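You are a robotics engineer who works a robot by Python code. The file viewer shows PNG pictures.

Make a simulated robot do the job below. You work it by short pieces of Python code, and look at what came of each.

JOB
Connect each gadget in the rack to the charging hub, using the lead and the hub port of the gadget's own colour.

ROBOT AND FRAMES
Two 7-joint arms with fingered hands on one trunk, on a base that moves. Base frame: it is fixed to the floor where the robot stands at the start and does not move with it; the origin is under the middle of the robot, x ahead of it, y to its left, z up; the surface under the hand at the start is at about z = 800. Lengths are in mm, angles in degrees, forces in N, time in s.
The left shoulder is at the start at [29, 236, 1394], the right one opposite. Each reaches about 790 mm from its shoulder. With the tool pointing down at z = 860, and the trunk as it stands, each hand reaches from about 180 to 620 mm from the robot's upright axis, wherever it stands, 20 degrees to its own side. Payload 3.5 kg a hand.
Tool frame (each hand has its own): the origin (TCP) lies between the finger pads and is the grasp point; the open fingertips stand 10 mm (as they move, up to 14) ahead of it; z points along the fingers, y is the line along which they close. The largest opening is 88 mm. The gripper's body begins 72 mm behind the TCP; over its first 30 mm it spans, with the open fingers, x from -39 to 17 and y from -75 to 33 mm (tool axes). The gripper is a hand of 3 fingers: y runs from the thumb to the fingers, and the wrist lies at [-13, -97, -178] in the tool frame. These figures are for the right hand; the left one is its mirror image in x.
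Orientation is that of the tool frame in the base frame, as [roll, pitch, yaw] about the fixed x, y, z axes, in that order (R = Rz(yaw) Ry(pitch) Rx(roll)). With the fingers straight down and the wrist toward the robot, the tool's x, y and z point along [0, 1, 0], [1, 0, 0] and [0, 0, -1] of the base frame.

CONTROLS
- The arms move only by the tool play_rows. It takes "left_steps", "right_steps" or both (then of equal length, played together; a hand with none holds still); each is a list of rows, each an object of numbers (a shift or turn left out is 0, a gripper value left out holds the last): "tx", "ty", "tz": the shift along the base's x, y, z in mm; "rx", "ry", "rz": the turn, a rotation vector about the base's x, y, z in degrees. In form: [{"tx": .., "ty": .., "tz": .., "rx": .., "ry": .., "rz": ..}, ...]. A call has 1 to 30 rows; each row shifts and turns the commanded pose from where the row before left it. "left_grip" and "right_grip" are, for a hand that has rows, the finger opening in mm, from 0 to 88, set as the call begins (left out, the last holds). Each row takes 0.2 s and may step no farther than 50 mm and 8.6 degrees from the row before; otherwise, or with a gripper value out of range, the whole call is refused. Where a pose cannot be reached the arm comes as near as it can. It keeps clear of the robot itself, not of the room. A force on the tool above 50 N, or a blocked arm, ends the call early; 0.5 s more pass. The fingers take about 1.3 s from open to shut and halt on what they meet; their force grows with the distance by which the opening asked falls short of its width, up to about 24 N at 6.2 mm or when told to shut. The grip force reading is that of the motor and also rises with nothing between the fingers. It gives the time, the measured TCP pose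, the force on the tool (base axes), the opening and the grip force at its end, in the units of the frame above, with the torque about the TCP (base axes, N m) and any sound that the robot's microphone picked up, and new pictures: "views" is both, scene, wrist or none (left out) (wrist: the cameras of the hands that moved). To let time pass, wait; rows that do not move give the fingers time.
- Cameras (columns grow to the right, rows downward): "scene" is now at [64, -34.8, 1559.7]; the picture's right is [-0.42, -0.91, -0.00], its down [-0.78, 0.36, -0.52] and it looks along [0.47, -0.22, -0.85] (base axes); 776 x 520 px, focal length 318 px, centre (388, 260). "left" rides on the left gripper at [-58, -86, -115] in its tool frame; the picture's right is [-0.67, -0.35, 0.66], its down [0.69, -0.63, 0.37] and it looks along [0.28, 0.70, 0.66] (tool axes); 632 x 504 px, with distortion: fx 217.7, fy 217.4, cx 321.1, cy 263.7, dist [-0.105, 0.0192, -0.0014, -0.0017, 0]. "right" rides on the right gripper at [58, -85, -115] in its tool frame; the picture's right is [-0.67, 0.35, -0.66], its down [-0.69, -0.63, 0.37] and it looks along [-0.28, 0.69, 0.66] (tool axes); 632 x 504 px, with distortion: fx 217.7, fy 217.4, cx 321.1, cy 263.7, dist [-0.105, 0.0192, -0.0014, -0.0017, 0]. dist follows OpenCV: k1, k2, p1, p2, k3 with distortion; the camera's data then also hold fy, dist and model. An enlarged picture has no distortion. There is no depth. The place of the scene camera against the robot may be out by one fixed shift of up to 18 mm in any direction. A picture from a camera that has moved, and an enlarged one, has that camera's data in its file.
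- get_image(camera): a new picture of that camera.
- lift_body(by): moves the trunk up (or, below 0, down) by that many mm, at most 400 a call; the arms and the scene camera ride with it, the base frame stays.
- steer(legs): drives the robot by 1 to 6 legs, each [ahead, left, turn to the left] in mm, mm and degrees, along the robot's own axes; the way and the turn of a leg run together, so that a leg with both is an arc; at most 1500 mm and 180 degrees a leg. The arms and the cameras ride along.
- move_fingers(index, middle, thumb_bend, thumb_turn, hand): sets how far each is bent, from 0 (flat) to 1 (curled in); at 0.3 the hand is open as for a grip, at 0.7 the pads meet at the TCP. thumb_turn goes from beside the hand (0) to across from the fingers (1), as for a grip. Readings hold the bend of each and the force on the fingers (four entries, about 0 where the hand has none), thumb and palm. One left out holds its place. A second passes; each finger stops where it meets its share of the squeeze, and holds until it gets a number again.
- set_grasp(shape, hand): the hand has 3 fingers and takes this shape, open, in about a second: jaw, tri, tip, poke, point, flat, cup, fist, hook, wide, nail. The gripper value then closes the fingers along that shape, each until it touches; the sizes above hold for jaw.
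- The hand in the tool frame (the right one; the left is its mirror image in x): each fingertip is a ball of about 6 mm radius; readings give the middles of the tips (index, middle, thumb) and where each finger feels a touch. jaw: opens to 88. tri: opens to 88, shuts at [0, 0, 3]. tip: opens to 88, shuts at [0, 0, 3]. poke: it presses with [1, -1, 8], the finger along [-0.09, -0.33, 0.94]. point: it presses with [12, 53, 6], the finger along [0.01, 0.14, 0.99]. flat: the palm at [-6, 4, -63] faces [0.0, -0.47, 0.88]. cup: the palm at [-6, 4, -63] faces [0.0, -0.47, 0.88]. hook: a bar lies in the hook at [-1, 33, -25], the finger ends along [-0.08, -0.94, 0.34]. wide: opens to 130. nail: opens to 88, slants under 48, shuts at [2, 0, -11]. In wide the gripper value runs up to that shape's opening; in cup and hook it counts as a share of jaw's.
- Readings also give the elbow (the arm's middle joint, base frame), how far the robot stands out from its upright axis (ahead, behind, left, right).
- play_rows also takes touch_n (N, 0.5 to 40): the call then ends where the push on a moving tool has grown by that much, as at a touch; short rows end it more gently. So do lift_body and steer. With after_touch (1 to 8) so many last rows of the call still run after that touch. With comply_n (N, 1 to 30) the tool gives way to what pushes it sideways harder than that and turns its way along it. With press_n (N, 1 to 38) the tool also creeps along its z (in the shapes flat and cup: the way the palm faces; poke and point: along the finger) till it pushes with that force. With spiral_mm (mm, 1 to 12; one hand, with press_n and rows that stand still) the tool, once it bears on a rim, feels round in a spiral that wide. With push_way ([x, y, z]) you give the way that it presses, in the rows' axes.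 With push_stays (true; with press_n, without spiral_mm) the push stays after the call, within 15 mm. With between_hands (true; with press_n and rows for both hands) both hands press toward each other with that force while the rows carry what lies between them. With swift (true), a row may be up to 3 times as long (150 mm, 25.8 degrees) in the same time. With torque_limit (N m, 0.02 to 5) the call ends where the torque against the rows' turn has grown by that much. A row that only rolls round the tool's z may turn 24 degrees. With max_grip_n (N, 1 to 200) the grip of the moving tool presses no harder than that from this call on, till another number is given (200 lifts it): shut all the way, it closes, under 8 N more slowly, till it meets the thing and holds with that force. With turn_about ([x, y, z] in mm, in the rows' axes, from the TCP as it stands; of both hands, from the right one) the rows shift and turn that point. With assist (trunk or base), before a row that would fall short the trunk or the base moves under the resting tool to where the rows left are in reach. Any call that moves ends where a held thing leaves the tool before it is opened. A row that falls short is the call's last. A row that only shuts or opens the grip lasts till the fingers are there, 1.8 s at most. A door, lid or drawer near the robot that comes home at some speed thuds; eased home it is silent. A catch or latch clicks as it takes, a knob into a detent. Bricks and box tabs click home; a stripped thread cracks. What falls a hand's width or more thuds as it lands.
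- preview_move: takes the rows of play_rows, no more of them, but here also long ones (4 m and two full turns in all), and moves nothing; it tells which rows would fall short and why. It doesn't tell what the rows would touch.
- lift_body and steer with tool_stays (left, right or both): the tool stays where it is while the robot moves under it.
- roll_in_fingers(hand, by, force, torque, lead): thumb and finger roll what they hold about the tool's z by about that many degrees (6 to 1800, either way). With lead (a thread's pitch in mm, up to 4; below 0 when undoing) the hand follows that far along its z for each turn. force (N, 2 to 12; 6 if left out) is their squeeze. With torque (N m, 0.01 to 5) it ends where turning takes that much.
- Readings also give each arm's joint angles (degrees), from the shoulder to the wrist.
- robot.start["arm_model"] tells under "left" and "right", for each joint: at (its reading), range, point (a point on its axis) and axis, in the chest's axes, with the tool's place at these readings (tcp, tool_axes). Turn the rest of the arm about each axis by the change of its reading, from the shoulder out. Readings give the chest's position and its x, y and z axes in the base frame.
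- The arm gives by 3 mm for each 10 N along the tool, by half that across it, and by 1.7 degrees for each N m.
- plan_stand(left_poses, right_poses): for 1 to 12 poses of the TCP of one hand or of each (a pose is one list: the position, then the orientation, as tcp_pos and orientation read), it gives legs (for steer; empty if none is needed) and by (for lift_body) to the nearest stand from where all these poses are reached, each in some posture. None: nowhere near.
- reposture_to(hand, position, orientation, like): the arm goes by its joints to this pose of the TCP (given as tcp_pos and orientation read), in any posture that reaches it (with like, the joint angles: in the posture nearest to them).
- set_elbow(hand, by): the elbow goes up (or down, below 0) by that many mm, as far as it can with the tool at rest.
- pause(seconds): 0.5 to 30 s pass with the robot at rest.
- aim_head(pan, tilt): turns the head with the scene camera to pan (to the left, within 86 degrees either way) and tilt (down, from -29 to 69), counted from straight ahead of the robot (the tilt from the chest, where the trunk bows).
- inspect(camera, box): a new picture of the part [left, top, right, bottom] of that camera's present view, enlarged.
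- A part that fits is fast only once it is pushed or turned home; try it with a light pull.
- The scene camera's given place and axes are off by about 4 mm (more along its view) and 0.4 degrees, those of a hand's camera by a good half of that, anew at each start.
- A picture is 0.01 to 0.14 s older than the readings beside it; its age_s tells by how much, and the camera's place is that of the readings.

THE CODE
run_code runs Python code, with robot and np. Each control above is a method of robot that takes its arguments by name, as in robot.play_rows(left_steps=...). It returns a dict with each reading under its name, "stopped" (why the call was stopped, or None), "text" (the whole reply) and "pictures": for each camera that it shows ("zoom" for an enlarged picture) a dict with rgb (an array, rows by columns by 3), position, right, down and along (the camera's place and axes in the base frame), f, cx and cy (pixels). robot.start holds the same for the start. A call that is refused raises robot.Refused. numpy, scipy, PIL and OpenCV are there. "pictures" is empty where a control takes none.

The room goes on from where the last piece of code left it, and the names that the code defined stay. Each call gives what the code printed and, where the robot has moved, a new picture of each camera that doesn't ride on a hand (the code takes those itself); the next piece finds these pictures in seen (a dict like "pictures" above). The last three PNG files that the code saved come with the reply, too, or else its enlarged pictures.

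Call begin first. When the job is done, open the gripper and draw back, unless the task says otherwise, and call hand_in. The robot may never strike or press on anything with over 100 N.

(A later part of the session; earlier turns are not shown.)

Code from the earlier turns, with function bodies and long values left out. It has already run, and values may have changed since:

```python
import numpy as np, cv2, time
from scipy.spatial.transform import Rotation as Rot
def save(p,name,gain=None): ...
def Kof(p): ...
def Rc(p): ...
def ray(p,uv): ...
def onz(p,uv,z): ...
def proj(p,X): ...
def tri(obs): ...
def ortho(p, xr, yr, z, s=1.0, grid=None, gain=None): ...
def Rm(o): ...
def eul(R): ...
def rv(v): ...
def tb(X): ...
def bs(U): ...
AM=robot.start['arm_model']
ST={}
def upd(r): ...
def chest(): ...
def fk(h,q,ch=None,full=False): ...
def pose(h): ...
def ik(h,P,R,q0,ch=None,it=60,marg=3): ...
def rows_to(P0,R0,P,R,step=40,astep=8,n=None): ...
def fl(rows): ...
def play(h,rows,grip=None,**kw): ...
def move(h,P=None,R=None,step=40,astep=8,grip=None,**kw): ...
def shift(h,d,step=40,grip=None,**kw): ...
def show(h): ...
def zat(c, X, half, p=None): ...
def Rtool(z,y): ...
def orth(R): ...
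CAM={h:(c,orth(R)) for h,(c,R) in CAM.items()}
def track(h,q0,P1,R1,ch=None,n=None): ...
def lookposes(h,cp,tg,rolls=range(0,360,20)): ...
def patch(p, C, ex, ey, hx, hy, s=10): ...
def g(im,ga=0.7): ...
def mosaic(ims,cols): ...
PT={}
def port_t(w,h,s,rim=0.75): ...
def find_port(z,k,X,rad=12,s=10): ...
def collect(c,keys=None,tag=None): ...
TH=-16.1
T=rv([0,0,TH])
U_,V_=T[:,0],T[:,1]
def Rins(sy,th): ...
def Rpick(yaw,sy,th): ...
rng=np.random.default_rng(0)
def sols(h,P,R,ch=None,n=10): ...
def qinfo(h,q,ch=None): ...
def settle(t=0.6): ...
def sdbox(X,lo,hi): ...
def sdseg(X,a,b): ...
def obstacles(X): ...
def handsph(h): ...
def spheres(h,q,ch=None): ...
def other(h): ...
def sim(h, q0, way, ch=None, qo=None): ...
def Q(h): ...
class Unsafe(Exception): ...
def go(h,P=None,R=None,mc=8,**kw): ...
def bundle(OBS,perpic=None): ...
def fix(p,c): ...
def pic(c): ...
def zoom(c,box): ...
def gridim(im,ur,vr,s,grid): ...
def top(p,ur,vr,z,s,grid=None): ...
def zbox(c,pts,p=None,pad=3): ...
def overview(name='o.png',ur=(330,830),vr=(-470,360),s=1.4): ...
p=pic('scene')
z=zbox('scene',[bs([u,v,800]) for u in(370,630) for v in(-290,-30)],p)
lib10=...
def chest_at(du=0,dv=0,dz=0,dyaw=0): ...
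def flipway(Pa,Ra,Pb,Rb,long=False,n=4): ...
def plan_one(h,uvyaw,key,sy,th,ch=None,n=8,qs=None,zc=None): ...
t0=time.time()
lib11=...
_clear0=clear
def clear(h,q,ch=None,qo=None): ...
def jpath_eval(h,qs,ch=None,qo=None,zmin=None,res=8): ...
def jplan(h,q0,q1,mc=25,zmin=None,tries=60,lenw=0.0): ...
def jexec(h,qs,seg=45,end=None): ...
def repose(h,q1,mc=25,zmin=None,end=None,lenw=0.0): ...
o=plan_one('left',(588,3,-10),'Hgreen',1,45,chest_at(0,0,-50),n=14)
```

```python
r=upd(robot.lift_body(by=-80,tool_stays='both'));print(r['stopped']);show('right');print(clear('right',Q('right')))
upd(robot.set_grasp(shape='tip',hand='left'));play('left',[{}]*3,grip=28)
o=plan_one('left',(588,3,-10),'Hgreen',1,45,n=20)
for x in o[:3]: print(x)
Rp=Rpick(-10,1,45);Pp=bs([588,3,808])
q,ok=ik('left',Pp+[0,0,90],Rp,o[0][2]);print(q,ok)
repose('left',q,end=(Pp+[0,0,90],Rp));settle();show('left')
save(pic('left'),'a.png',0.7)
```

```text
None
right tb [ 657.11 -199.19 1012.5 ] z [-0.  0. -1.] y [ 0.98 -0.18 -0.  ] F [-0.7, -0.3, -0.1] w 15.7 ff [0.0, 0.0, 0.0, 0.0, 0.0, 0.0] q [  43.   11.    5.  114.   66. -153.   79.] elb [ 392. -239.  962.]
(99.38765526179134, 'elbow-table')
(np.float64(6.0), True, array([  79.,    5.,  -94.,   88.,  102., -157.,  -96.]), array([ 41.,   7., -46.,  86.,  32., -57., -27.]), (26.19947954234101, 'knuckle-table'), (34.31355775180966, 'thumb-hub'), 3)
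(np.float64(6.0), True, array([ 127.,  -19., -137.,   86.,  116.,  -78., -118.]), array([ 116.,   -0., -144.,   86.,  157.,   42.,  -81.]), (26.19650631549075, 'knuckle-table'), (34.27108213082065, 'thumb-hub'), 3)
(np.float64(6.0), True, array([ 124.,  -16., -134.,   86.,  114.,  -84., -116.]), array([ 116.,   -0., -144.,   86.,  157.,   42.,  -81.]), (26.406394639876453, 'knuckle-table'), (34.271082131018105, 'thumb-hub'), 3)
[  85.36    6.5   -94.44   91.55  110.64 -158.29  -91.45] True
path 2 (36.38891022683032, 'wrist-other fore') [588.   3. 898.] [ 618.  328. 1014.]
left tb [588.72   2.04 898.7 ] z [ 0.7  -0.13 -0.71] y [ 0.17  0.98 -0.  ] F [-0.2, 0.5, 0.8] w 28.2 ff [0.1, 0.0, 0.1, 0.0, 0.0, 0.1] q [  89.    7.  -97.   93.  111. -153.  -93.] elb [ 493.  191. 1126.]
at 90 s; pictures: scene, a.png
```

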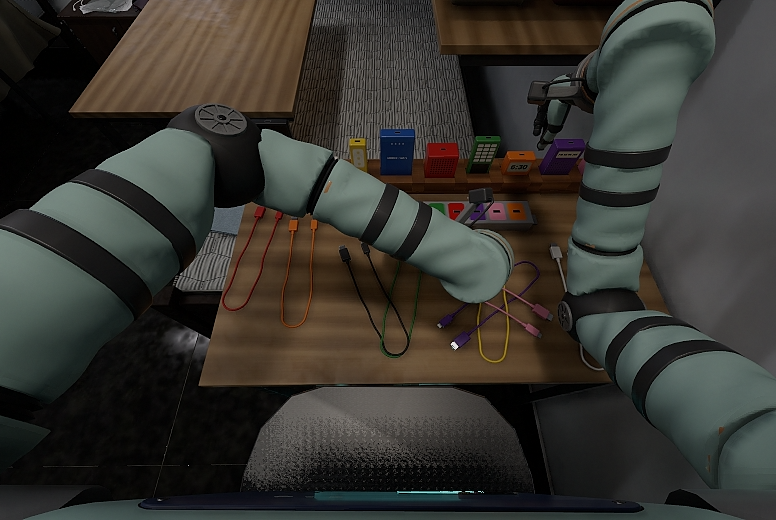

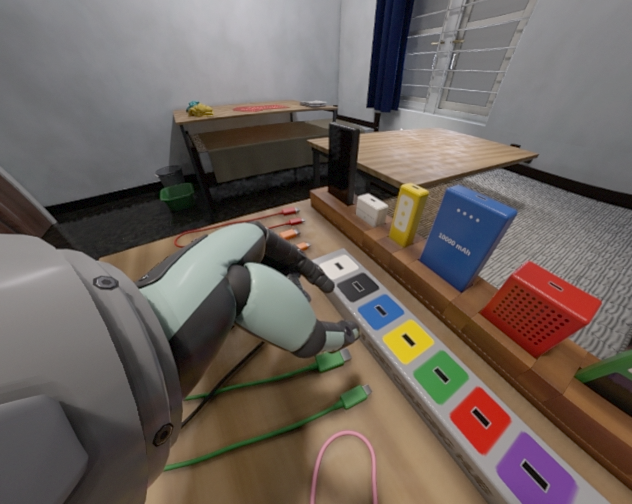

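```python
p=pic('left');Zg1=zbox('left',[bs([u,v,805]) for u in(565,615) for v in(-50,15)],p);save(Zg1,'a.png',0.7)
go('left',bs([560,30,840]));settle();show('left')
p=pic('left');Zg2=zbox('left',[bs([u,v,805]) for u in(565,615) for v in(-50,15)],p);save(Zg2,'b.png',0.7)
save(mosaic([top(Z,(560,620),(-55,25),z,8,10) for Z in(Zg1,Zg2) for z in (808,801)],2),'c.png')
```

```text
left tb [557.9   29.16 840.2 ] z [ 0.69 -0.13 -0.71] y [ 0.17  0.98 -0.  ] F [0.3, 0.1, 0.1] w 28.2 ff [0.0, 0.0, 0.1, 0.0, 0.0, 0.0] q [  87.    5. -108.   96.  104. -142.  -90.] elb [ 484.  191. 1112.]
at 92 s; pictures: scene, a.png, b.png, c.png
```

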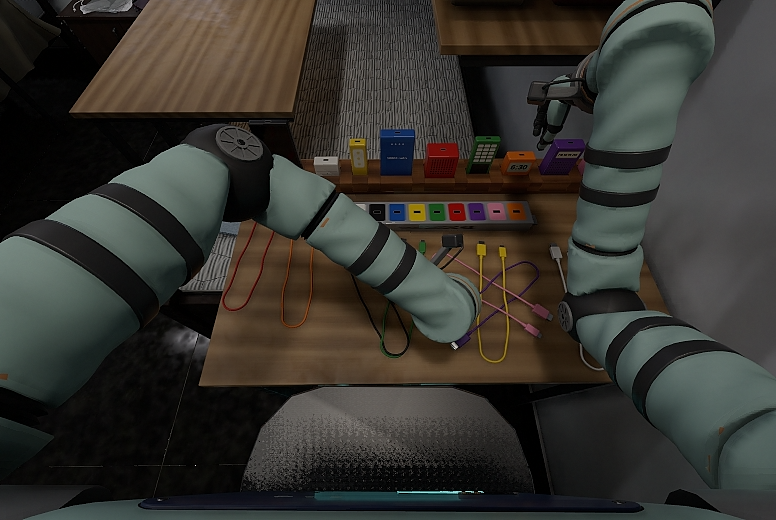

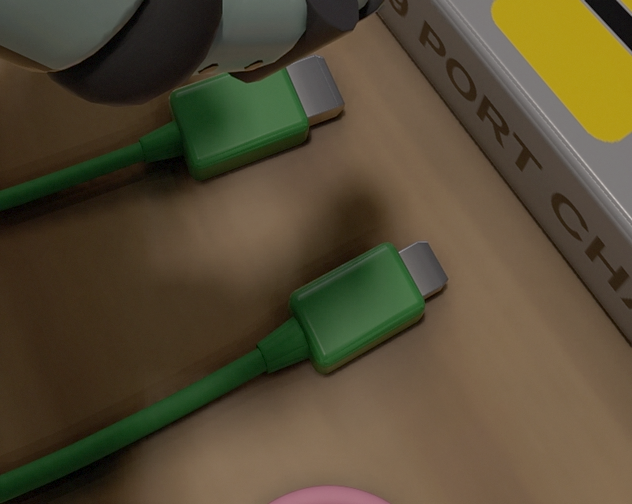

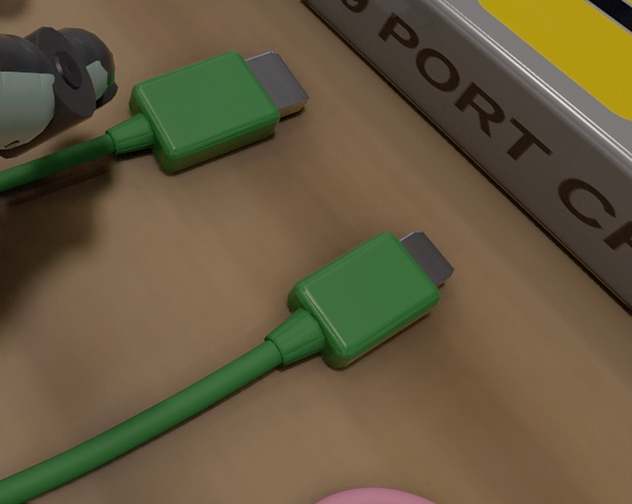

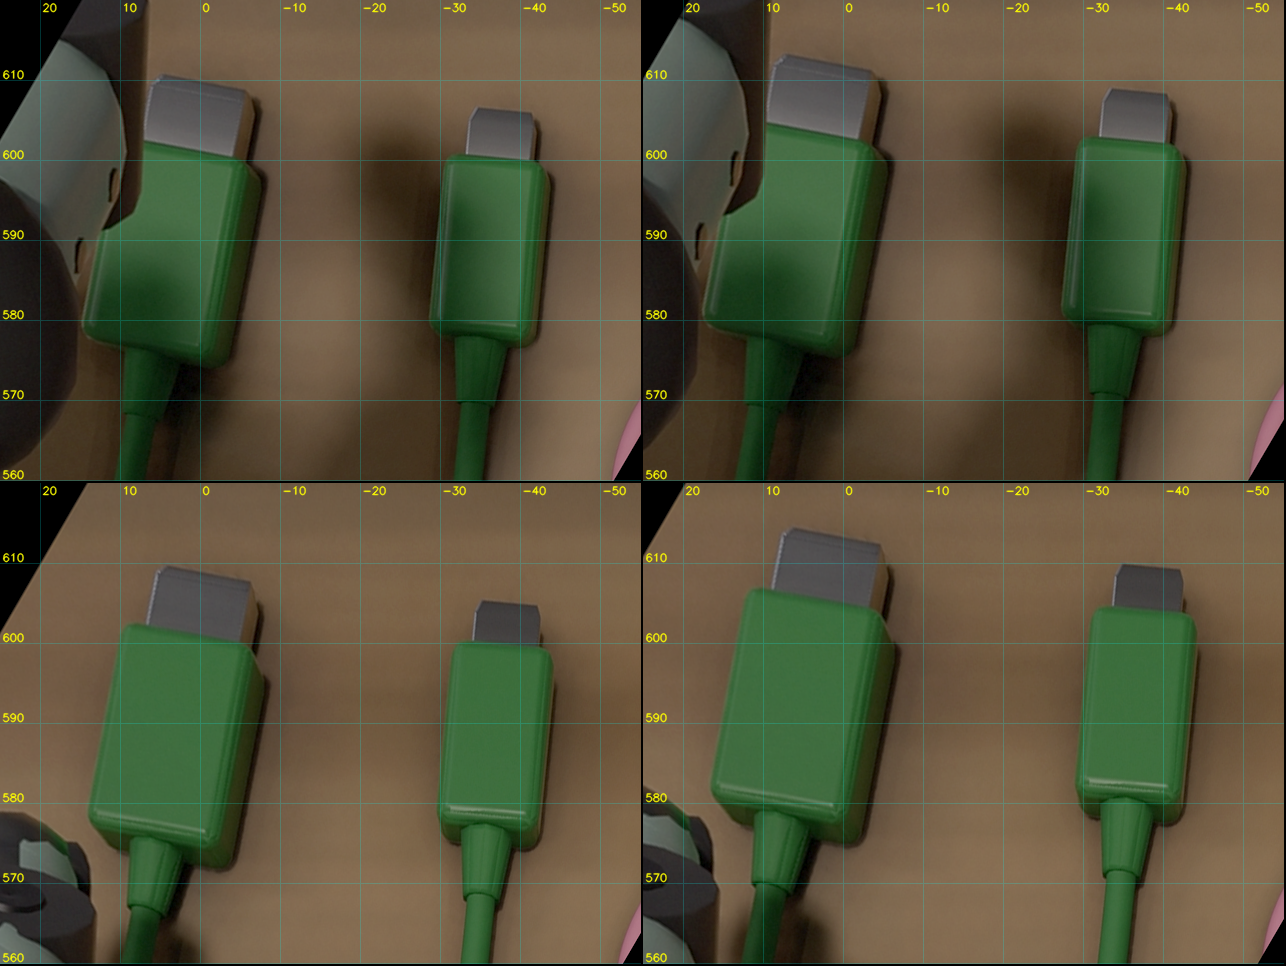

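```python
lib12=r'''
from scipy.ndimage import map_coordinates
# plug frame: origin body centre, x to the tip, y width, z thickness
DIM={'A':dict(L=26.,W=16.,H=8.3,r=1.2,l=10.,w=12.,h=4.5,c=0.8),'C':dict(L=22.,W=12.3,H=7.,r=1.2,l=7.,w=8.3,h=2.7,c=0.6)}
def box_edges(cen,half,r,eye,dens=1.0,skip=None,shrink=0.3):
    out=[];hi=np.array(half)-r
    for ax in range(3):
        a,b=[i for i in range(3) if i!=ax]
        for sa in(1,-1):
            for sb in(1,-1):
                m=np.array(cen,float);m[a]+=sa*hi[a];m[b]+=sb*hi[b];v=eye-m
                if (v[a]*sa>r)==(v[b]*sb>r): continue
                if skip and skip(ax,m): continue
                e=np.eye(3)[ax];n=np.cross(e,v);n/=np.linalg.norm(n)
                if n[a]*sa+n[b]*sb<0:n=-n
                k=max(2,int(2*hi[ax]*dens))
                for s in np.linspace(-1,1,k)*max(hi[ax]-shrink,0.2): out.append((m+e*s+n*r,n,e))
    return out
def hits_box(X,eye,cen,half):
    d=eye-X;t1=(cen-half-X)/d;t2=(cen+half-X)/d
    lo=np.minimum(t1,t2).max(1);hi=np.maximum(t1,t2).min(1);return (hi>np.maximum(lo,0.002)),(hi>lo)
def plug_pts(D,eye):
    hb=np.array([D['L'],D['W'],D['H']])/2
    B=box_edges([0,0,0],hb,D['r'],eye)
    cm=np.array([D['L']/2+(D['l']-D['c'])/2,0,0]);hm=np.array([D['l']-D['c'],D['w'],D['h']])/2
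    M=box_edges(cm,hm,0,eye,1.6,skip=lambda ax,m:ax!=0)
    M+=box_edges([D['L']/2+D['l']/2,0,0],[D['l']/2,D['w']/2-D['c']*0.8,D['h']/2-D['c']*0.8],0,eye,1.6,skip=lambda ax,m:ax==0 or m[0]<D['L']/2+1)
    Xb=np.array([b[0] for b in B]);Xm=np.array([b[0] for b in M])
    kb=~hits_box(Xb,eye,cm,hm)[0]&~hits_box(Xb,eye,np.array([-D['L']/2-4,0,0]),np.array([4,3.4,3.4]))[1]
    km=~hits_box(Xm,eye,np.zeros(3),hb-0.2)[0]
    A=[b for b,k in zip(B,kb) if k]+[b for b,k in zip(M,km) if k]
    return np.array([a[0] for a in A]),np.array([a[1] for a in A]),np.array([a[2] for a in A]),np.r_[np.zeros(kb.sum()),np.ones(km.sum())]
def prep(p):
    if 'lab' not in p:
        p['lab']=cv2.GaussianBlur(cv2.cvtColor(g(p['rgb']),cv2.COLOR_RGB2LAB).astype(np.float32)*np.float32([0.6,1.5,1.5]),(0,0),0.9)
    return p['lab']
def occluded(X,eye,occ):
    m=np.zeros(len(X),bool)
    for c,r in occ:
        d=eye-X;d/=np.linalg.norm(d,axis=1)[:,None];t=np.maximum(((c-X)*d).sum(1),0)
        m|=np.linalg.norm(X+d*t[:,None]-c,axis=1)<r
    return m
def profiles(p,D,P,R,rng_,occ=(),st=0.1):
    eye=(p['position']-P)@R;X,N,E,kind=plug_pts(D,eye);Xw=X@R.T+P;Nw=N@R.T
    k=~occluded(Xw,p['position'],occ);X,N,Xw,Nw,kind=X[k],N[k],Xw[k],Nw[k],kind[k]
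    ss=np.arange(-rng_-0.15,rng_+0.16,st);uv=proj(p,Xw[:,None]+Nw[:,None]*ss[None,:,None]).astype(np.float32)
    H,W=p['rgb'].shape[:2];ins=((uv[...,0]>1)&(uv[...,0]<W-2)&(uv[...,1]>1)&(uv[...,1]<H-2)).all(1)
    if not ins.any(): return None
    c=cv2.remap(prep(p),uv[ins,:,0],uv[ins,:,1],cv2.INTER_LINEAR)
    G=np.linalg.norm(c[:,3:]-c[:,:-3],axis=2)
    return X[ins],Xw[ins],Nw[ins],(ss[3:]+ss[:-3])/2,G,kind[ins]
def score(ps,D,P,R,occ=(),tol=0.3):
    s=0;n=0
    for p in ps:
        o=profiles(p,D,P,R,tol,occ)
        if o is None: continue
        s+=np.minimum(o[4].max(1),18).sum();n+=len(o[4])
    return s/max(n,1)/18
def fitplug(ps,D,P,R,dof=None,occ=(),sched=(2,1.5,1,1,.7,.5,.4,.4),prior=None):
    # dof: 6 x k basis in plug axes (shift mm, turn rad*10)
    B=np.eye(6) if dof is None else np.array(dof,float).T;P=np.array(P,float);R=R.copy();P0=P.copy();R0=R.copy()
    for rg in sched:
        J=[];r=[];w=[]
        for p in ps:
            o=profiles(p,D,P,R,rg,occ)
            if o is None: continue
            X,Xw,Nw,ss,G,kind=o;Gw=np.minimum(G,40+0.2*G)*np.exp(-0.5*(ss/(rg*0.9))**2);i=Gw.argmax(1);gm=G[np.arange(len(i)),i]
            N=Nw@R;J.append(np.c_[N,np.cross(X,N)/10]);r.append(ss[i]);w.append(np.clip(gm/15,0,1)**2*(1 if p.get('cam')!='scene' else 0.3))
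        J=np.vstack(J)@B;r=np.concatenate(r);w=np.concatenate(w);x=np.zeros(B.shape[1])
        cur=np.r_[(P-P0)@R,Rot.from_matrix(R0.T@R).as_rotvec()*10]@np.linalg.pinv(B).T
        pr=np.diag(np.array(prior if prior is not None else [0.02]*B.shape[1],float))
        for _ in range(5):
            ww=w/(1+((r-J@x)/(0.25*rg+0.05))**2);x=np.linalg.solve(J.T@(J*ww[:,None])+pr+0.05*np.eye(len(x)),J.T@(ww*r)-pr@cur)
        d=B@x;P=P+R@d[:3];R=R@Rot.from_rotvec(d[3:]/10).as_matrix()
    return P,R,score(ps,D,P,R,occ)
FLAT=[[1,0,0,0,0,0],[0,1,0,0,0,0],[0,0,0,0,0,1]]
def drawplug(p,D,P,R,occ=(),im=None):
    im=g(p['rgb']).copy() if im is None else im
    X,N,E,kind=plug_pts(D,(p['position']-P)@R);Xw=X@R.T+P;k=occluded(Xw,p['position'],occ)
    for uv,kk in zip(proj(p,Xw),k):
        if abs(uv).max()<5e3: cv2.circle(im,(int(uv[0]*8),int(uv[1]*8)),9,(255,0,0) if kk else (0,255,255),-1,cv2.LINE_AA,3)
    return im
def Rflat(yaw): return T@rv([0,0,yaw])
def yawof(R): a=tb(R[:,0]);return float(np.degrees(np.arctan2(a[1],a[0])))
'''
open('lib12.py','w').write(lib12);exec(lib12)
from scipy.optimize import minimize
ZT=801.0
ims=[g(Zg1['rgb']),g(Zg2['rgb'])]
for kd,uvy in [('A',(589,3.5,-11)),('C',(589,-36,-4))]:
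    D=DIM[kd];P=bs([uvy[0],uvy[1],ZT+D['H']/2]);R=Rflat(uvy[2])
    for i,Z in enumerate((Zg1,Zg2)):
        P1,R1,s=fitplug([Z],D,P,R,FLAT);print(kd,tb(P1),yawof(R1),s);drawplug(Z,D,P1,R1,im=ims[i])
    P1,R1,s=fitplug([Zg1,Zg2],D,P,R);print(kd,'6dof',tb(P1),eul(T.T@R1),s)
save(cv2.resize(ims[1][20:400,100:480],None,fx=2,fy=2),'a.png');save(cv2.resize(ims[0][20:400,100:480],None,fx=2,fy=2),'b.png')
```

```text
A [588.58   3.4  805.15] -10.307994722219238 0.58365995
A [588.39   3.88 805.15] -11.298724169997046 0.6589763
A 6dof [587.92   3.12 806.69] [ 1.72  7.5  -7.97] 0.72943366
C [589.52 -35.42 804.5 ] -6.714158354847522 0.8714311
C [588.99 -36.7  804.5 ] -6.561451911280315 0.94733876
C 6dof [589.35 -36.75 805.65] [-2.45  5.67 -5.35] 0.80205965
at 92 s; pictures: a.png, b.png
```

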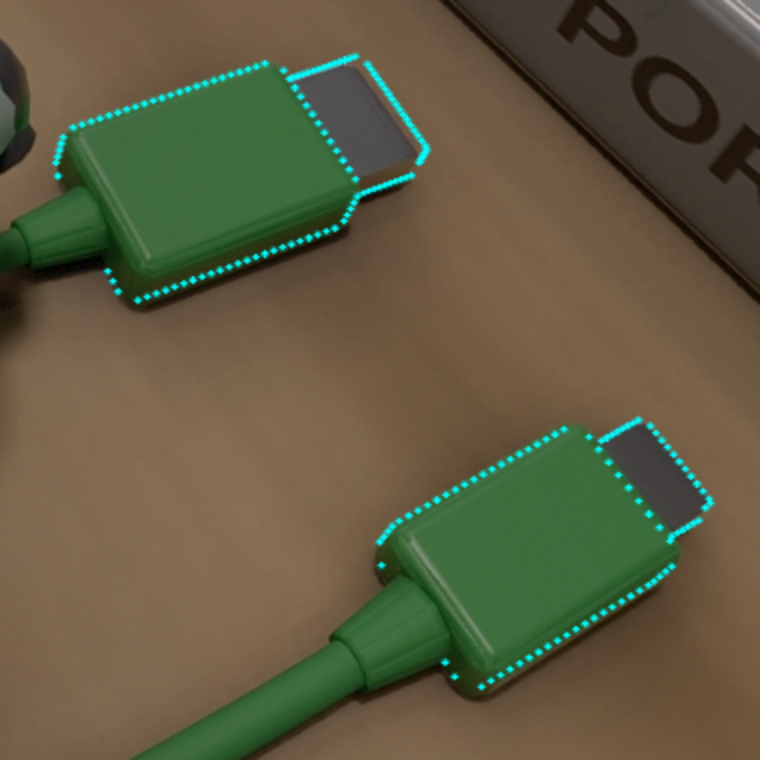

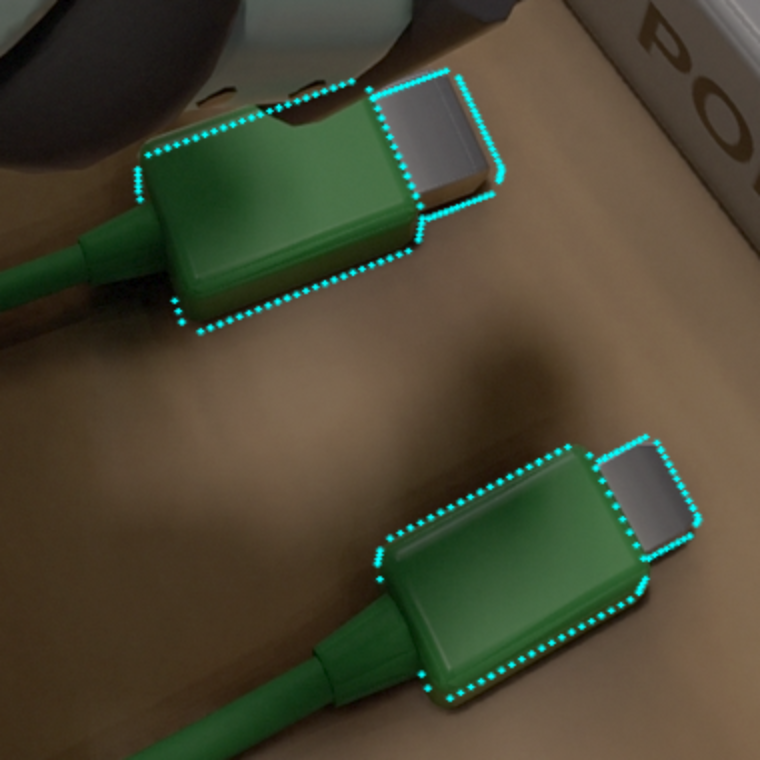

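```python
DIM['A'].update(l=9.,H=9.);DIM['C'].update(H=8.,W=12.,l=7.)
for kd,uvy in [('A',(589,3.5,-11)),('C',(589,-36,-4))]:
    D=DIM[kd];P1,R1,s=fitplug([Zg2],D,bs([uvy[0],uvy[1],ZT+D['H']/2]),Rflat(uvy[2]),FLAT);print(kd,tb(P1),yawof(R1),s)
def tips(h):
    P,R=pose(h);return P+np.array(ST[h+'_fingertips'])@R.T
def fine(h,P,R=None,tol=0.5,n=3):
    for i in range(n):
        P0,R0=pose(h);R_=R0 if R is None else R
        e=np.linalg.norm(P-P0);a=np.degrees(Rot.from_matrix(R_@R0.T).magnitude())
        if e<tol and a<0.5: break
        play(h,rows_to(P0,R0,P,R_,10,4));settle(0.5)
    return e
Rp=Rpick(-11,1,45);pc=np.array([-0.6,0,2.7])
Pg=bs([588.4,3.8,807])-Rp@pc
go('left',Pg+[0,0,25],Rp);settle();fine('left',Pg+[0,0,8],Rp);show('left');print(tips('left')@T)
r=play('left',[dict(tz=-1.0)]*12,touch_n=2.5);settle();show('left');print(tips('left')@T)
p=pic('left');z=zat('left',pose('left')[0],70,p);save(z,'a.png',0.7)
```

```text
A [587.91   3.59 805.5 ] -10.624162708126818 0.804957
C [588.7  -36.72 805.  ] -7.053058136428189 0.94719136
left tb [585.29   2.4  816.  ] z [ 0.7  -0.13 -0.71] y [0.19 0.98 0.  ] F [-0.6, 0.4, 0.4] w 28.2 ff [0.0, 0.0, 0.0, 0.0, 0.0, 0.0] q [  80.    2. -104.   83.   91. -138. -104.] elb [ 470.  180. 1076.]
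[[591.63  21.24 813.41]
 [551.93   5.92 839.41]
 [583.2  -18.68 814.99]]
STOP stopped in row 7 (left hand): the force on the tool changed by as much as was asked; the commanded pose now lies on the row's line, as far along as the tool got
left tb [585.58   5.71 809.  ] z [ 0.7  -0.13 -0.71] y [0.19 0.98 0.  ] F [0.7, -0.4, 0.1] w 28.7 ff [0.0, 0.0, 0.1, 0.0, 0.0, 0.1] q [  80.    1. -104.   82.   90. -137. -105.] elb [ 471.  179. 1074.]
[[591.92  24.55 806.41]
 [552.22   9.23 832.41]
 [583.49 -15.37 807.99]]
at 99 s; pictures: scene, a.png
```

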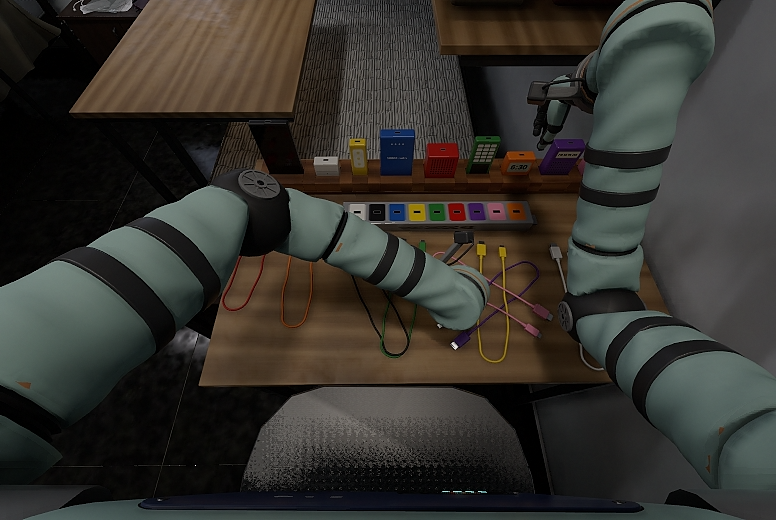

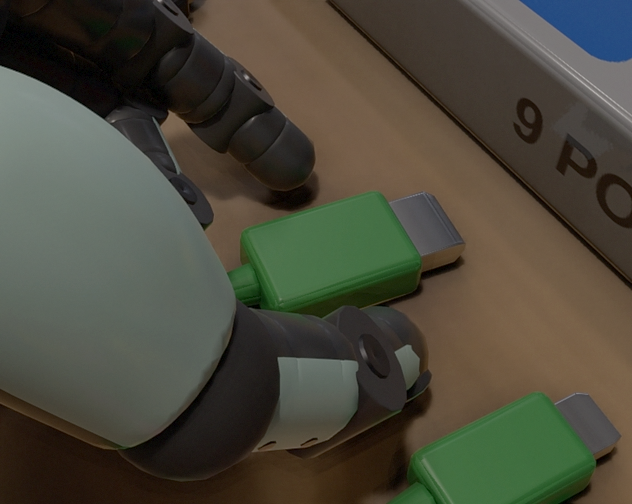

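```python
r=play('left',[{}]*3,grip=20);print(tips('left')@T,r['left_width'])
r=play('left',[{}]*4,press_n=3,push_way=[0,0,-1]);show('left');print(tips('left')@T)
r=play('left',[{}]*6,grip=0,press_n=3,push_way=[0,0,-1]);show('left');print(tips('left')@T,r['left_grasp_force']);print(r['text'])
z=zat('left',pose('left')[0],60);save(z,'a.png',0.7)
r=play('left',[dict(tz=5.)]*8);settle();show('left');print(ST['left_fingertips'])
z=zat('left',pose('left')[0],60);save(z,'b.png',0.7)
```

```text
[[590.88  20.68 807.16]
 [553.31   9.23 830.69]
 [584.06 -11.   807.33]] 22.0
left tb [585.99   3.96 809.2 ] z [ 0.7  -0.13 -0.71] y [0.19 0.98 0.  ] F [0.7, -0.8, 2.3] w 19.3 ff [0.9, 0.1, 0.0, 0.0, 2.2, 0.1] q [  80.    1. -105.   81.   90. -136. -105.] elb [ 467.  183. 1073.]
[[591.24  16.49 807.03]
 [550.47   7.18 835.08]
 [585.09 -11.35 808.12]]
left tb [585.99   3.96 808.9 ] z [ 0.7  -0.13 -0.71] y [0.19 0.98 0.  ] F [-0.6, 0.3, 3.2] w 13.5 ff [22.2, 0.0, 0.0, 0.0, 21.6, 0.0] q [  80.    1. -105.   81.   89. -136. -105.] elb [ 467.  183. 1073.]
[[590.76  14.45 807.11]
 [545.65  10.15 838.1 ]
 [586.49  -8.67 807.94]] 24.1
time_s: 103.5
left_tcp_pos: [564.1, -158.7, 808.9]
left_orientation: [179.7, 45.1, 152.7]
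left_ft_force: [-0.6, 0.3, 3.2]
left_mean force: [0.0, -0.22, 3.04]
left_wrist_torque: [0.03, 0.0, 0.0]
left_width: 13.5
left_grasp_force: 24.1
left_shape: tip
left_bend: [0.66, 1.0, 0.63, 1.0]
left_finger forces: [22.2, 0.0, 0.0, 0.0, 21.6, 0.0]
left_fingertips: [[-0.6, 11.2, 3.2], [8.1, -1.5, -49.5], [-1.4, -12.3, 2.7]]
left_touch: [[-0.4, 8.5, 3.8], -, [-0.8, -9.2, 2.0]]
left_joint angles: [79.5, 1.3, -104.6, 81.2, 89.4, -136.5, -105.1]
left_elbow: [499.4, 46.0, 1072.9]
right_tcp_pos: [576.7, -375.2, 1010.6]
right_orientation: [-179.8, -0.1, 63.7]
right_ft_force: [-0.2, 0.7, 0.1]
right_mean force: [-0.14, 0.05, -0.06]
right_wrist_torque: [0.0, 0.02, -0.04]
right_width: 15.7
right_grasp_force: 0.0
right_shape: jaw
right_bend: [0.63, 0.63, 0.63, 1.0]
right_finger forces: [0.0, 0.1, 0.1, 0.0, 0.0, 0.1]
right_fingertips: [[4.8, 14.3, 3.6], [-8.7, 13.7, 3.5], [-0.8, -14.7, 3.1]]
right_joint angles: [43.4, 11.2, 4.9, 114.3, 66.1, -153.6, 79.6]
right_elbow: [314.3, -337.8, 959.5]
left joints allow a turn about the tool's z of: [110.0, -230.0]
trunk travel left (down, up): [-255.0, 200.0]
robot x, y, heading: [144.8, -0.2, -16.9]
stands out: [569.0, 244.0, 310.0, 323.0]
chest position: [148.7, -5.4, 1177.8]
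chest axes: [[0.9506, -0.2904, -0.1092], [0.2923, 0.9563, 0.001], [0.1042, -0.0328, 0.994]]
head pan, tilt: [0.0, 55.0]
stops so far: 1
left tb [587.04   3.53 848.  ] z [ 0.7  -0.14 -0.71] y [0.19 0.98 0.  ] F [0.1, 0.0, -0.4] w 14.7 ff [9.0, 0.0, 0.1, 0.0, 9.0, 0.1] q [  86.    4. -103.   88.   98. -141. -100.] elb [ 482.  182. 1104.]
[[0.2, 12.2, 2.6], [5.9, -2.3, -50.9], [-1.7, -13.0, 2.7]]
at 106 s; pictures: scene, a.png, b.png
```

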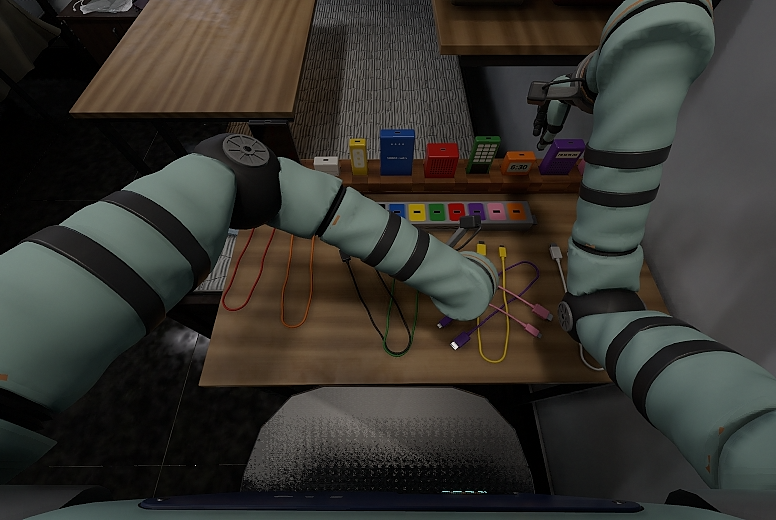

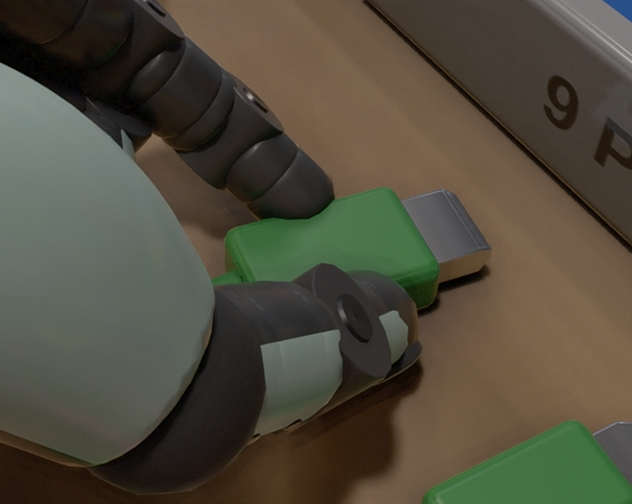

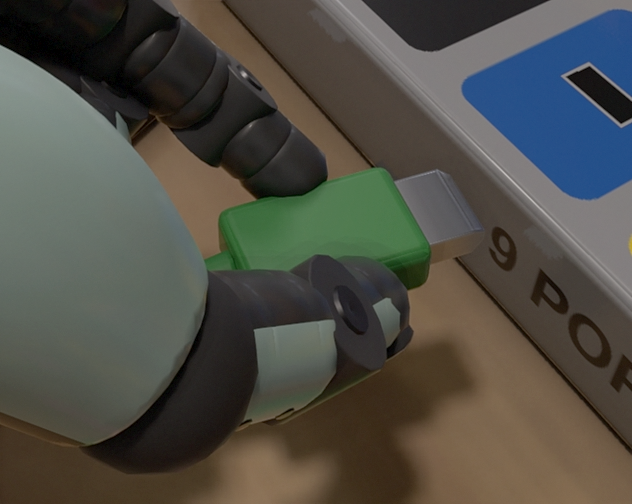

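```python
def occ_of(h):
    P,R=pose(h);t=np.array(ST[h+'_fingertips']);o=[(t[0],7.),(t[0]+[0,3,-7],7.5),(t[2],7.5),(t[2]+[0,-2,-6],9),(t[2]+[0,-5,-12],9.5),(t[2]+[0,-8,-19],9),(t[2]+[0,-10,-27],11),(t[2]+[0,-10,-36],13),(t[2]+[0,-5,-48],16)]
    return [(P+R@c,r) for c,r in o]
def crop(im,p,X,half,out=420):
    uv=proj(p,X);k=half*p['f']/np.linalg.norm(np.array(X)-p['position'])
    M=np.array([[out/2/k,0,out/2-uv[0]*out/2/k],[0,out/2/k,out/2-uv[1]*out/2/k]]);return cv2.warpAffine(im,M,(out,out),flags=cv2.INTER_CUBIC)
Ph,Rh=pose('left');D=DIM['A']
z=zat('left',Ph,53);occ=occ_of('left')
P0=Ph+Rh@pc+[0,0,-2];R0=Rflat(-11)
best=[]
for piv in(-15,-8,0,8,15):
    P1,R1,s=fitplug([z],D,P0,R0@rv([0,piv,0]),occ=occ,prior=[.1,.1,.1,.3,.1,.3]);print(piv,(P1-P0)@R0,eul(R0.T@R1),s);best.append((s,P1,R1))
s,P1,R1=max(best,key=lambda x:x[0])
save(crop(drawplug(z,D,P1,R1,occ),z,P1,28,700),'a.png')
```

```text
-15 [-0.64  0.84  0.33] [ 0.18 -2.25 -1.85] 0.7388985
-8 [-0.64  0.86  0.44] [-0.08 -1.57 -1.67] 0.7428853
0 [-0.65  0.85  0.53] [ 0.28 -0.94 -1.45] 0.7462399
8 [-0.7   0.84  0.61] [ 0.3  -0.84 -1.54] 0.7470734
15 [-0.71  0.8   0.69] [ 0.32 -0.43 -1.28] 0.74834704
at 106 s; pictures: a.png
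```

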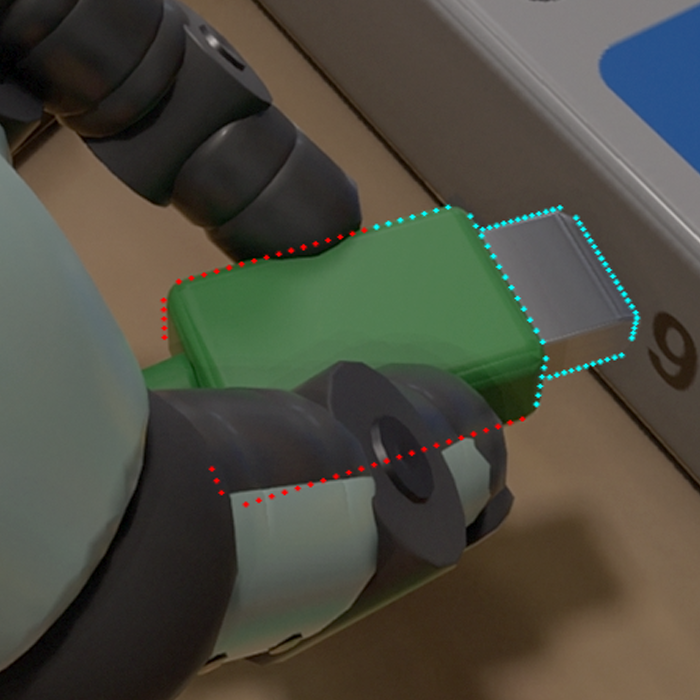

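```python
def occ_of(h):
    P,R=pose(h);t=np.array(ST[h+'_fingertips']);o=[(t[0],4.5),(t[2],7.),(t[2]+[0,-2,-6],8.5),(t[2]+[0,-5,-12],9),(t[2]+[0,-8,-19],8.5),(t[2]+[0,-10,-27],9),(t[2]+[0,-13,-36],9)]
    return [(P+R@c,r) for c,r in o]
INH=((P1-Ph)@Rh,Rh.T@R1)
Ri=Rins(-1,45);Pi=PT['Hgreen']+[0,0,60]
Pa=Ph+[0,0,60]-U_*20
for lg in (False,True):
    way=[(Pa,Rh)]+flipway(Pa,Rh,bs([600,-60,920]),Ri,lg)+[(Pi,Ri)]
    print(lg,sim('left',Q('left'),way,qo=Q('right')))
```

```text
False (array([ 141.03,  -20.  , -144.  ,  113.09,   52.85,  -88.24, -169.  ]), False, (14.401585373311065, 'elbow-trunk'), 0)
True (array([ 53.04,  16.14, -55.03,  93.28,  37.86, -61.09, -10.17]), True, (19.786120865046016, 'wrist-other cam'), np.float64(19.19463691825885))
at 106 s; pictures: none, as the robot has not moved
```

```python
cands=[]
for P in([680,-230,950],[660,-250,960],[690,-270,960],[690,-200,950]):
  for yw in(120,140,160):
    R=Rm([180,0,yw+TH]);q,ok,w,jm=sim('right',Q('right'),[(bs(P),R)],qo=Q('left'));print(P,yw,ok,w,round(jm),tb(bs(P)+R@CAM['right'][0]).round())
```

```text
[680, -230, 950] 120 True (71.29241753532997, 'upper-rail') 22 [ 577. -222. 1065.]
[680, -230, 950] 140 True (70.65373204577128, 'upper-rail') 20 [ 581. -258. 1065.]
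[680, -230, 950] 160 True (69.8350690926994, 'upper-rail') 19 [ 596. -290. 1065.]
[660, -250, 960] 120 True (69.4556436780824, 'upper-rail') 20 [ 557. -242. 1075.]
[660, -250, 960] 140 True (65.6371684501398, 'upper-rail') 19 [ 561. -278. 1075.]
[660, -250, 960] 160 True (59.90959792774967, 'upper-rail') 18 [ 576. -310. 1075.]
[690, -270, 960] 120 True (60.66630001354346, 'upper-rail') 22 [ 587. -262. 1075.]
[690, -270, 960] 140 True (60.313309718623884, 'upper-rail') 20 [ 591. -298. 1075.]
[690, -270, 960] 160 True (60.781832383822206, 'upper-rail') 19 [ 606. -330. 1075.]
[690, -200, 950] 120 True (73.04929999049178, 'knuckle-Ggreen') 22 [ 587. -192. 1065.]
[690, -200, 950] 140 True (71.78174384004538, 'fore-other wrist') 20 [ 591. -228. 1065.]
[690, -200, 950] 160 True (70.6712404921856, 'fore-other wrist') 19 [ 606. -260. 1065.]
at 106 s; pictures: none, as the robot has not moved
```

```python
go('right',bs([690,-275,950]),Rm([180,0,135+TH]))
def run_way(h,way,mc=8,step=25,astep=7):
    q,ok,w,jm=sim(h,Q(h),way,qo=Q(other(h)))
    if not ok or w[0]<mc: raise Unsafe(str((ok,w,q.round())))
    P0,R0=pose(h);rows=[]
    for P,R in way:
        rows+=rows_to(P0,R0,P,R,step,astep);P0,R0=P,R
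    r=play(h,rows)
    if r['stopped']: raise Unsafe(r['stopped'])
    return r
way=[(Pa,Rh)]+flipway(Pa,Rh,bs([600,-60,920]),Ri,True)+[(Pi,Ri)]
run_way('left',way);settle();show('left')
Ph,Rh=pose('left')
zl=zat('left',Ph+[0,0,-10],60);save(zl,'a.png',0.7)
pr=pic('right');save(pr,'b.png',0.7);zr=zat('right',Ph+[0,0,-20],60,pr);save(zr,'c.png',0.7)
```

```text
left tb [654.81 -66.1  890.1 ] z [ 0.71 -0.   -0.71] y [-0. -1.  0.] F [1.0, 0.5, 0.0] w 11.4 ff [10.4, 0.1, 0.1, 0.0, 10.4, 0.0] q [ 53.  17. -56.  94.  38. -61.  -9.] elb [431. 298. 988.]
at 117 s; pictures: scene, a.png, b.png, c.png
```

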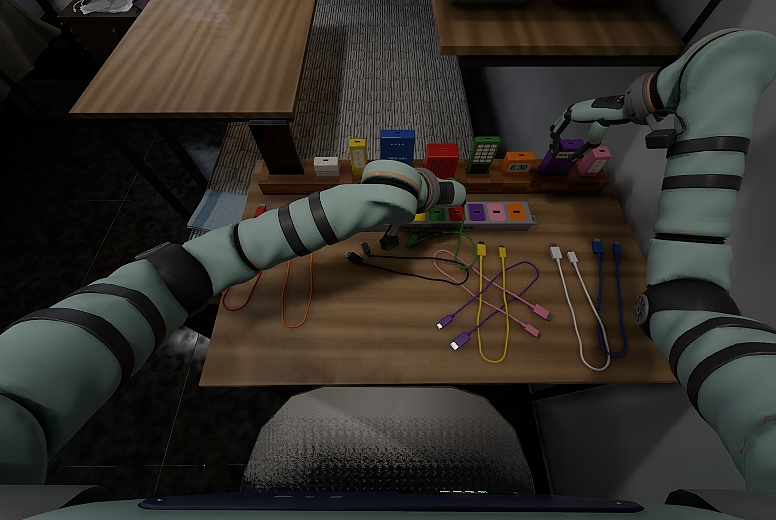

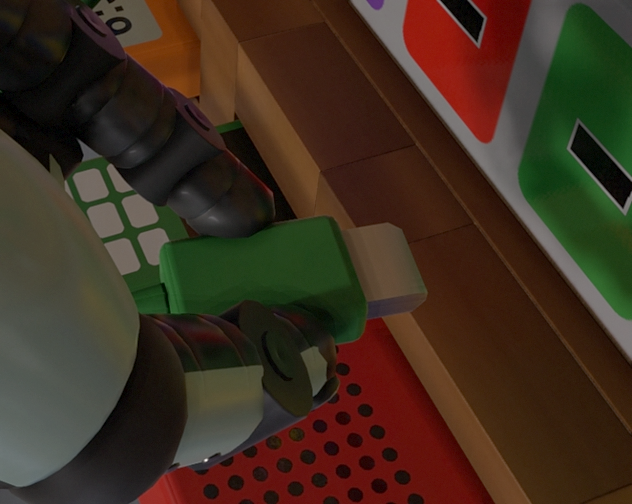

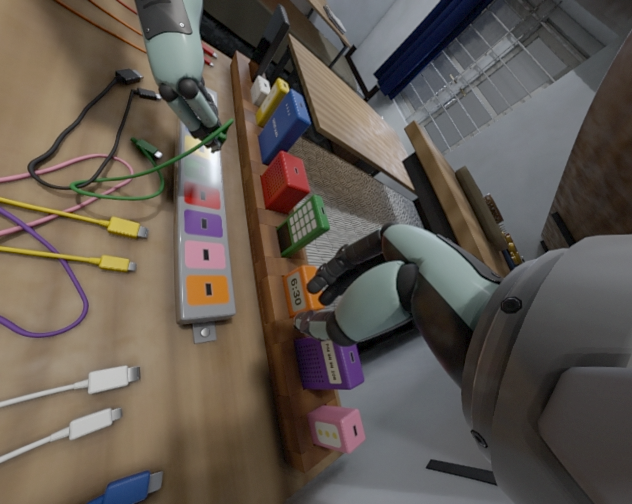

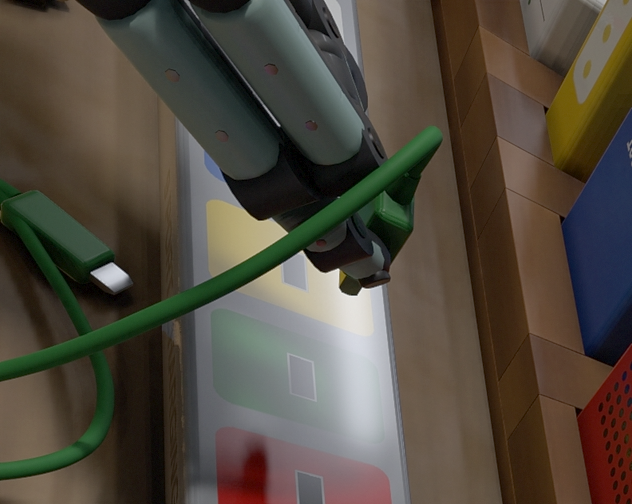

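```python
print(ST['left_fingertips'],ST['left_touch'])
occ=occ_of('left');P0=Ph+Rh@INH[0];R0=Rh@INH[1]
best=[]
for piv in(-15,0,15):
  for ro in(-20,0,20):
    P1,R1,s=fitplug([zl],D,P0,R0@rv([ro,piv,0]),occ=occ,prior=[.1,.1,.1,.1,.1,.1]);print(ro,piv,(P1-P0)@R0,eul(R0.T@R1),s);best.append((s,P1,R1))
s,P1,R1=max(best,key=lambda x:x[0])
save(mosaic([crop(drawplug(z,D,P1,R1,occ),z,P1,28,600) for z in(zl,zr)],2),'a.png')
```

```text
[[-1.8, 11.5, 3.4], [6.9, -1.5, -49.7], [0.9, -11.9, 1.8]] [[-1.1, 8.6, 2.8], None, [-0.4, -7.2, 2.1]]
-20 -15 [ 0.48 -0.41 -0.61] [-19.67 -18.59  -8.55] 0.21802746
0 -15 [-0.78 -0.52 -0.81] [ 0.01 -9.27  1.84] 0.3510111
20 -15 [-0.25 -0.84 -0.89] [23.29 -7.14 -0.56] 0.36560974
-20 0 [-0.24 -1.13 -0.9 ] [-27.19  -4.2   -8.66] 0.671983
0 0 [-0.2  -0.73 -0.26] [ 2.58 -1.55 -7.45] 0.47327742
20 0 [-0.2  -1.17 -0.19] [15.26 -1.53 -5.67] 0.44748294
-20 15 [ 0.13 -1.1  -1.43] [-22.65  -4.69 -10.25] 0.8238615
0 15 [-0.14 -0.75 -0.2 ] [ 0.61 -0.09 -6.78] 0.4853617
20 15 [-0.1  -1.02 -0.04] [15.53  0.19 -5.41] 0.44544172
at 117 s; pictures: a.png
```

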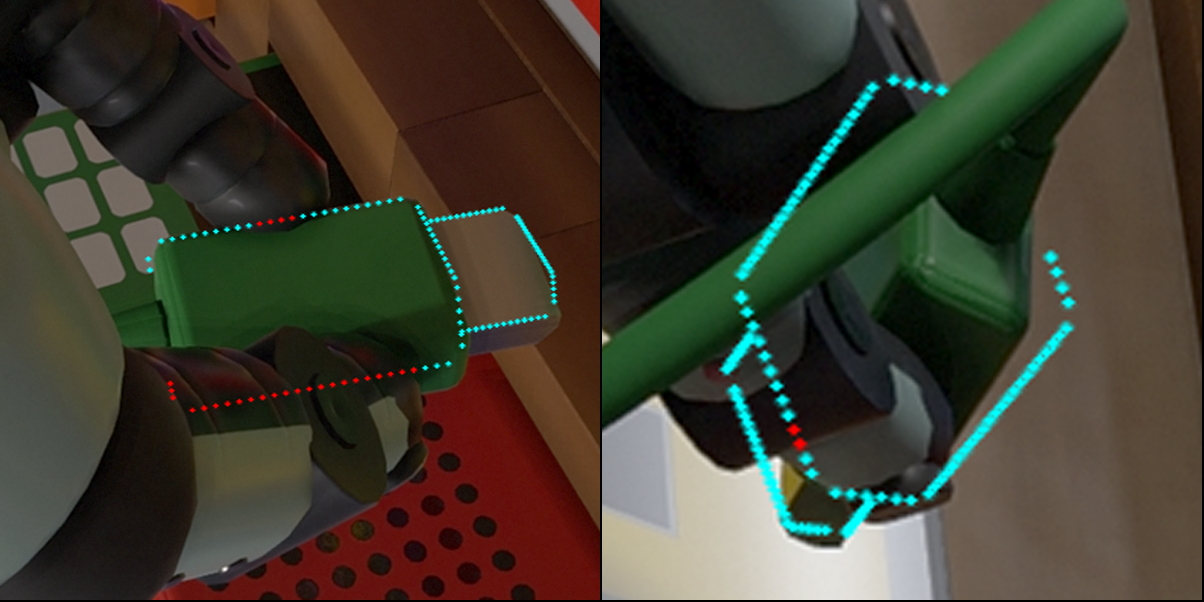

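```python
def occ_of(h):
    P,R=pose(h);t=np.array(ST[h+'_fingertips'])
    o=[(t[0],5.),(t[0]+[0,2,-6],6.5),(t[0]+[0,5,-13],7.5),(t[0]+[0,8,-21],8),(t[0]+[0,12,-30],8.5),(t[2],6.5),(t[2]+[0,-2,-6],8.),(t[2]+[0,-5,-12],9),(t[2]+[0,-8,-19],8.5),(t[2]+[0,-10,-27],9),(t[2]+[0,-13,-36],9)]
    return [(P+R@c,r) for c,r in o]
occ=occ_of('left')
best=[]
for piv in(-8,5):
  for ro in(-15,0,15,30):
   for yw in(-8,0):
    P1,R1,s=fitplug([zl,zr],D,P0,R0@rv([ro,piv,yw]),occ=occ,prior=[.1,.1,.1,.1,.1,.1]);print(ro,piv,(P1-P0)@R0,eul(R0.T@R1),s,score([zl],D,P1,R1,occ));best.append((s,P1,R1))
s,P1,R1=max(best,key=lambda x:x[0])
save(mosaic([crop(drawplug(z,D,P1,R1,occ),z,P1,28,600) for z in(zl,zr)],2),'a.png')
```

```text
-15 -8 [ 0.06 -0.13 -0.82] [-6.71 -1.26 -9.05] 0.6468747 0.54385954
-15 -8 [-1.12  0.34  0.33] [-23.15  -6.64   5.33] 0.38303342 0.28651434
0 -8 [ 0.04 -0.22 -0.61] [  6.91  -9.24 -13.23] 0.5138636 0.42220682
0 -8 [ 0.09  0.53 -0.99] [-0.36 -2.9  -5.64] 0.48692125 0.38779116
15 -8 [-0.02 -0.26 -0.68] [  8.65  -8.94 -12.74] 0.50692254 0.42225775
15 -8 [-0.34 -1.3  -0.56] [23.25 -5.24 -0.82] 0.4352497 0.381623
30 -8 [-0.07 -1.31 -0.4 ] [25.65 -2.29 -6.04] 0.46698216 0.41762698
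30 -8 [-0.36  1.59  0.91] [27.63 -4.77 -0.87] 0.37074393 0.34476092
-15 5 [-0.03 -0.76 -0.15] [-21.    -0.21 -11.01] 0.69939035 0.7403153
-15 5 [ 0.02 -0.88 -0.17] [-21.2   -0.23 -10.6 ] 0.6980466 0.7395234
0 5 [ 0.56 -1.91 -2.7 ] [ 6.18 -2.27 -7.88] 0.8718784 0.9018649
0 5 [ 0.38 -0.   -1.53] [ 2.22 -1.41 -7.58] 0.6164393 0.50375766
15 5 [ 0.9  -1.72 -1.67] [26.9   6.26 -5.96] 0.6843897 0.67473257
15 5 [ 0.31 -1.63 -1.73] [23.67  2.76  0.83] 0.48683494 0.43355653
30 5 [ 1.11 -1.1  -1.59] [32.31  7.54 -8.04] 0.65289646 0.57527095
30 5 [ 1.33  0.29 -1.04] [30.71  7.64 -4.61] 0.42287767 0.357845
at 117 s; pictures: a.png
```

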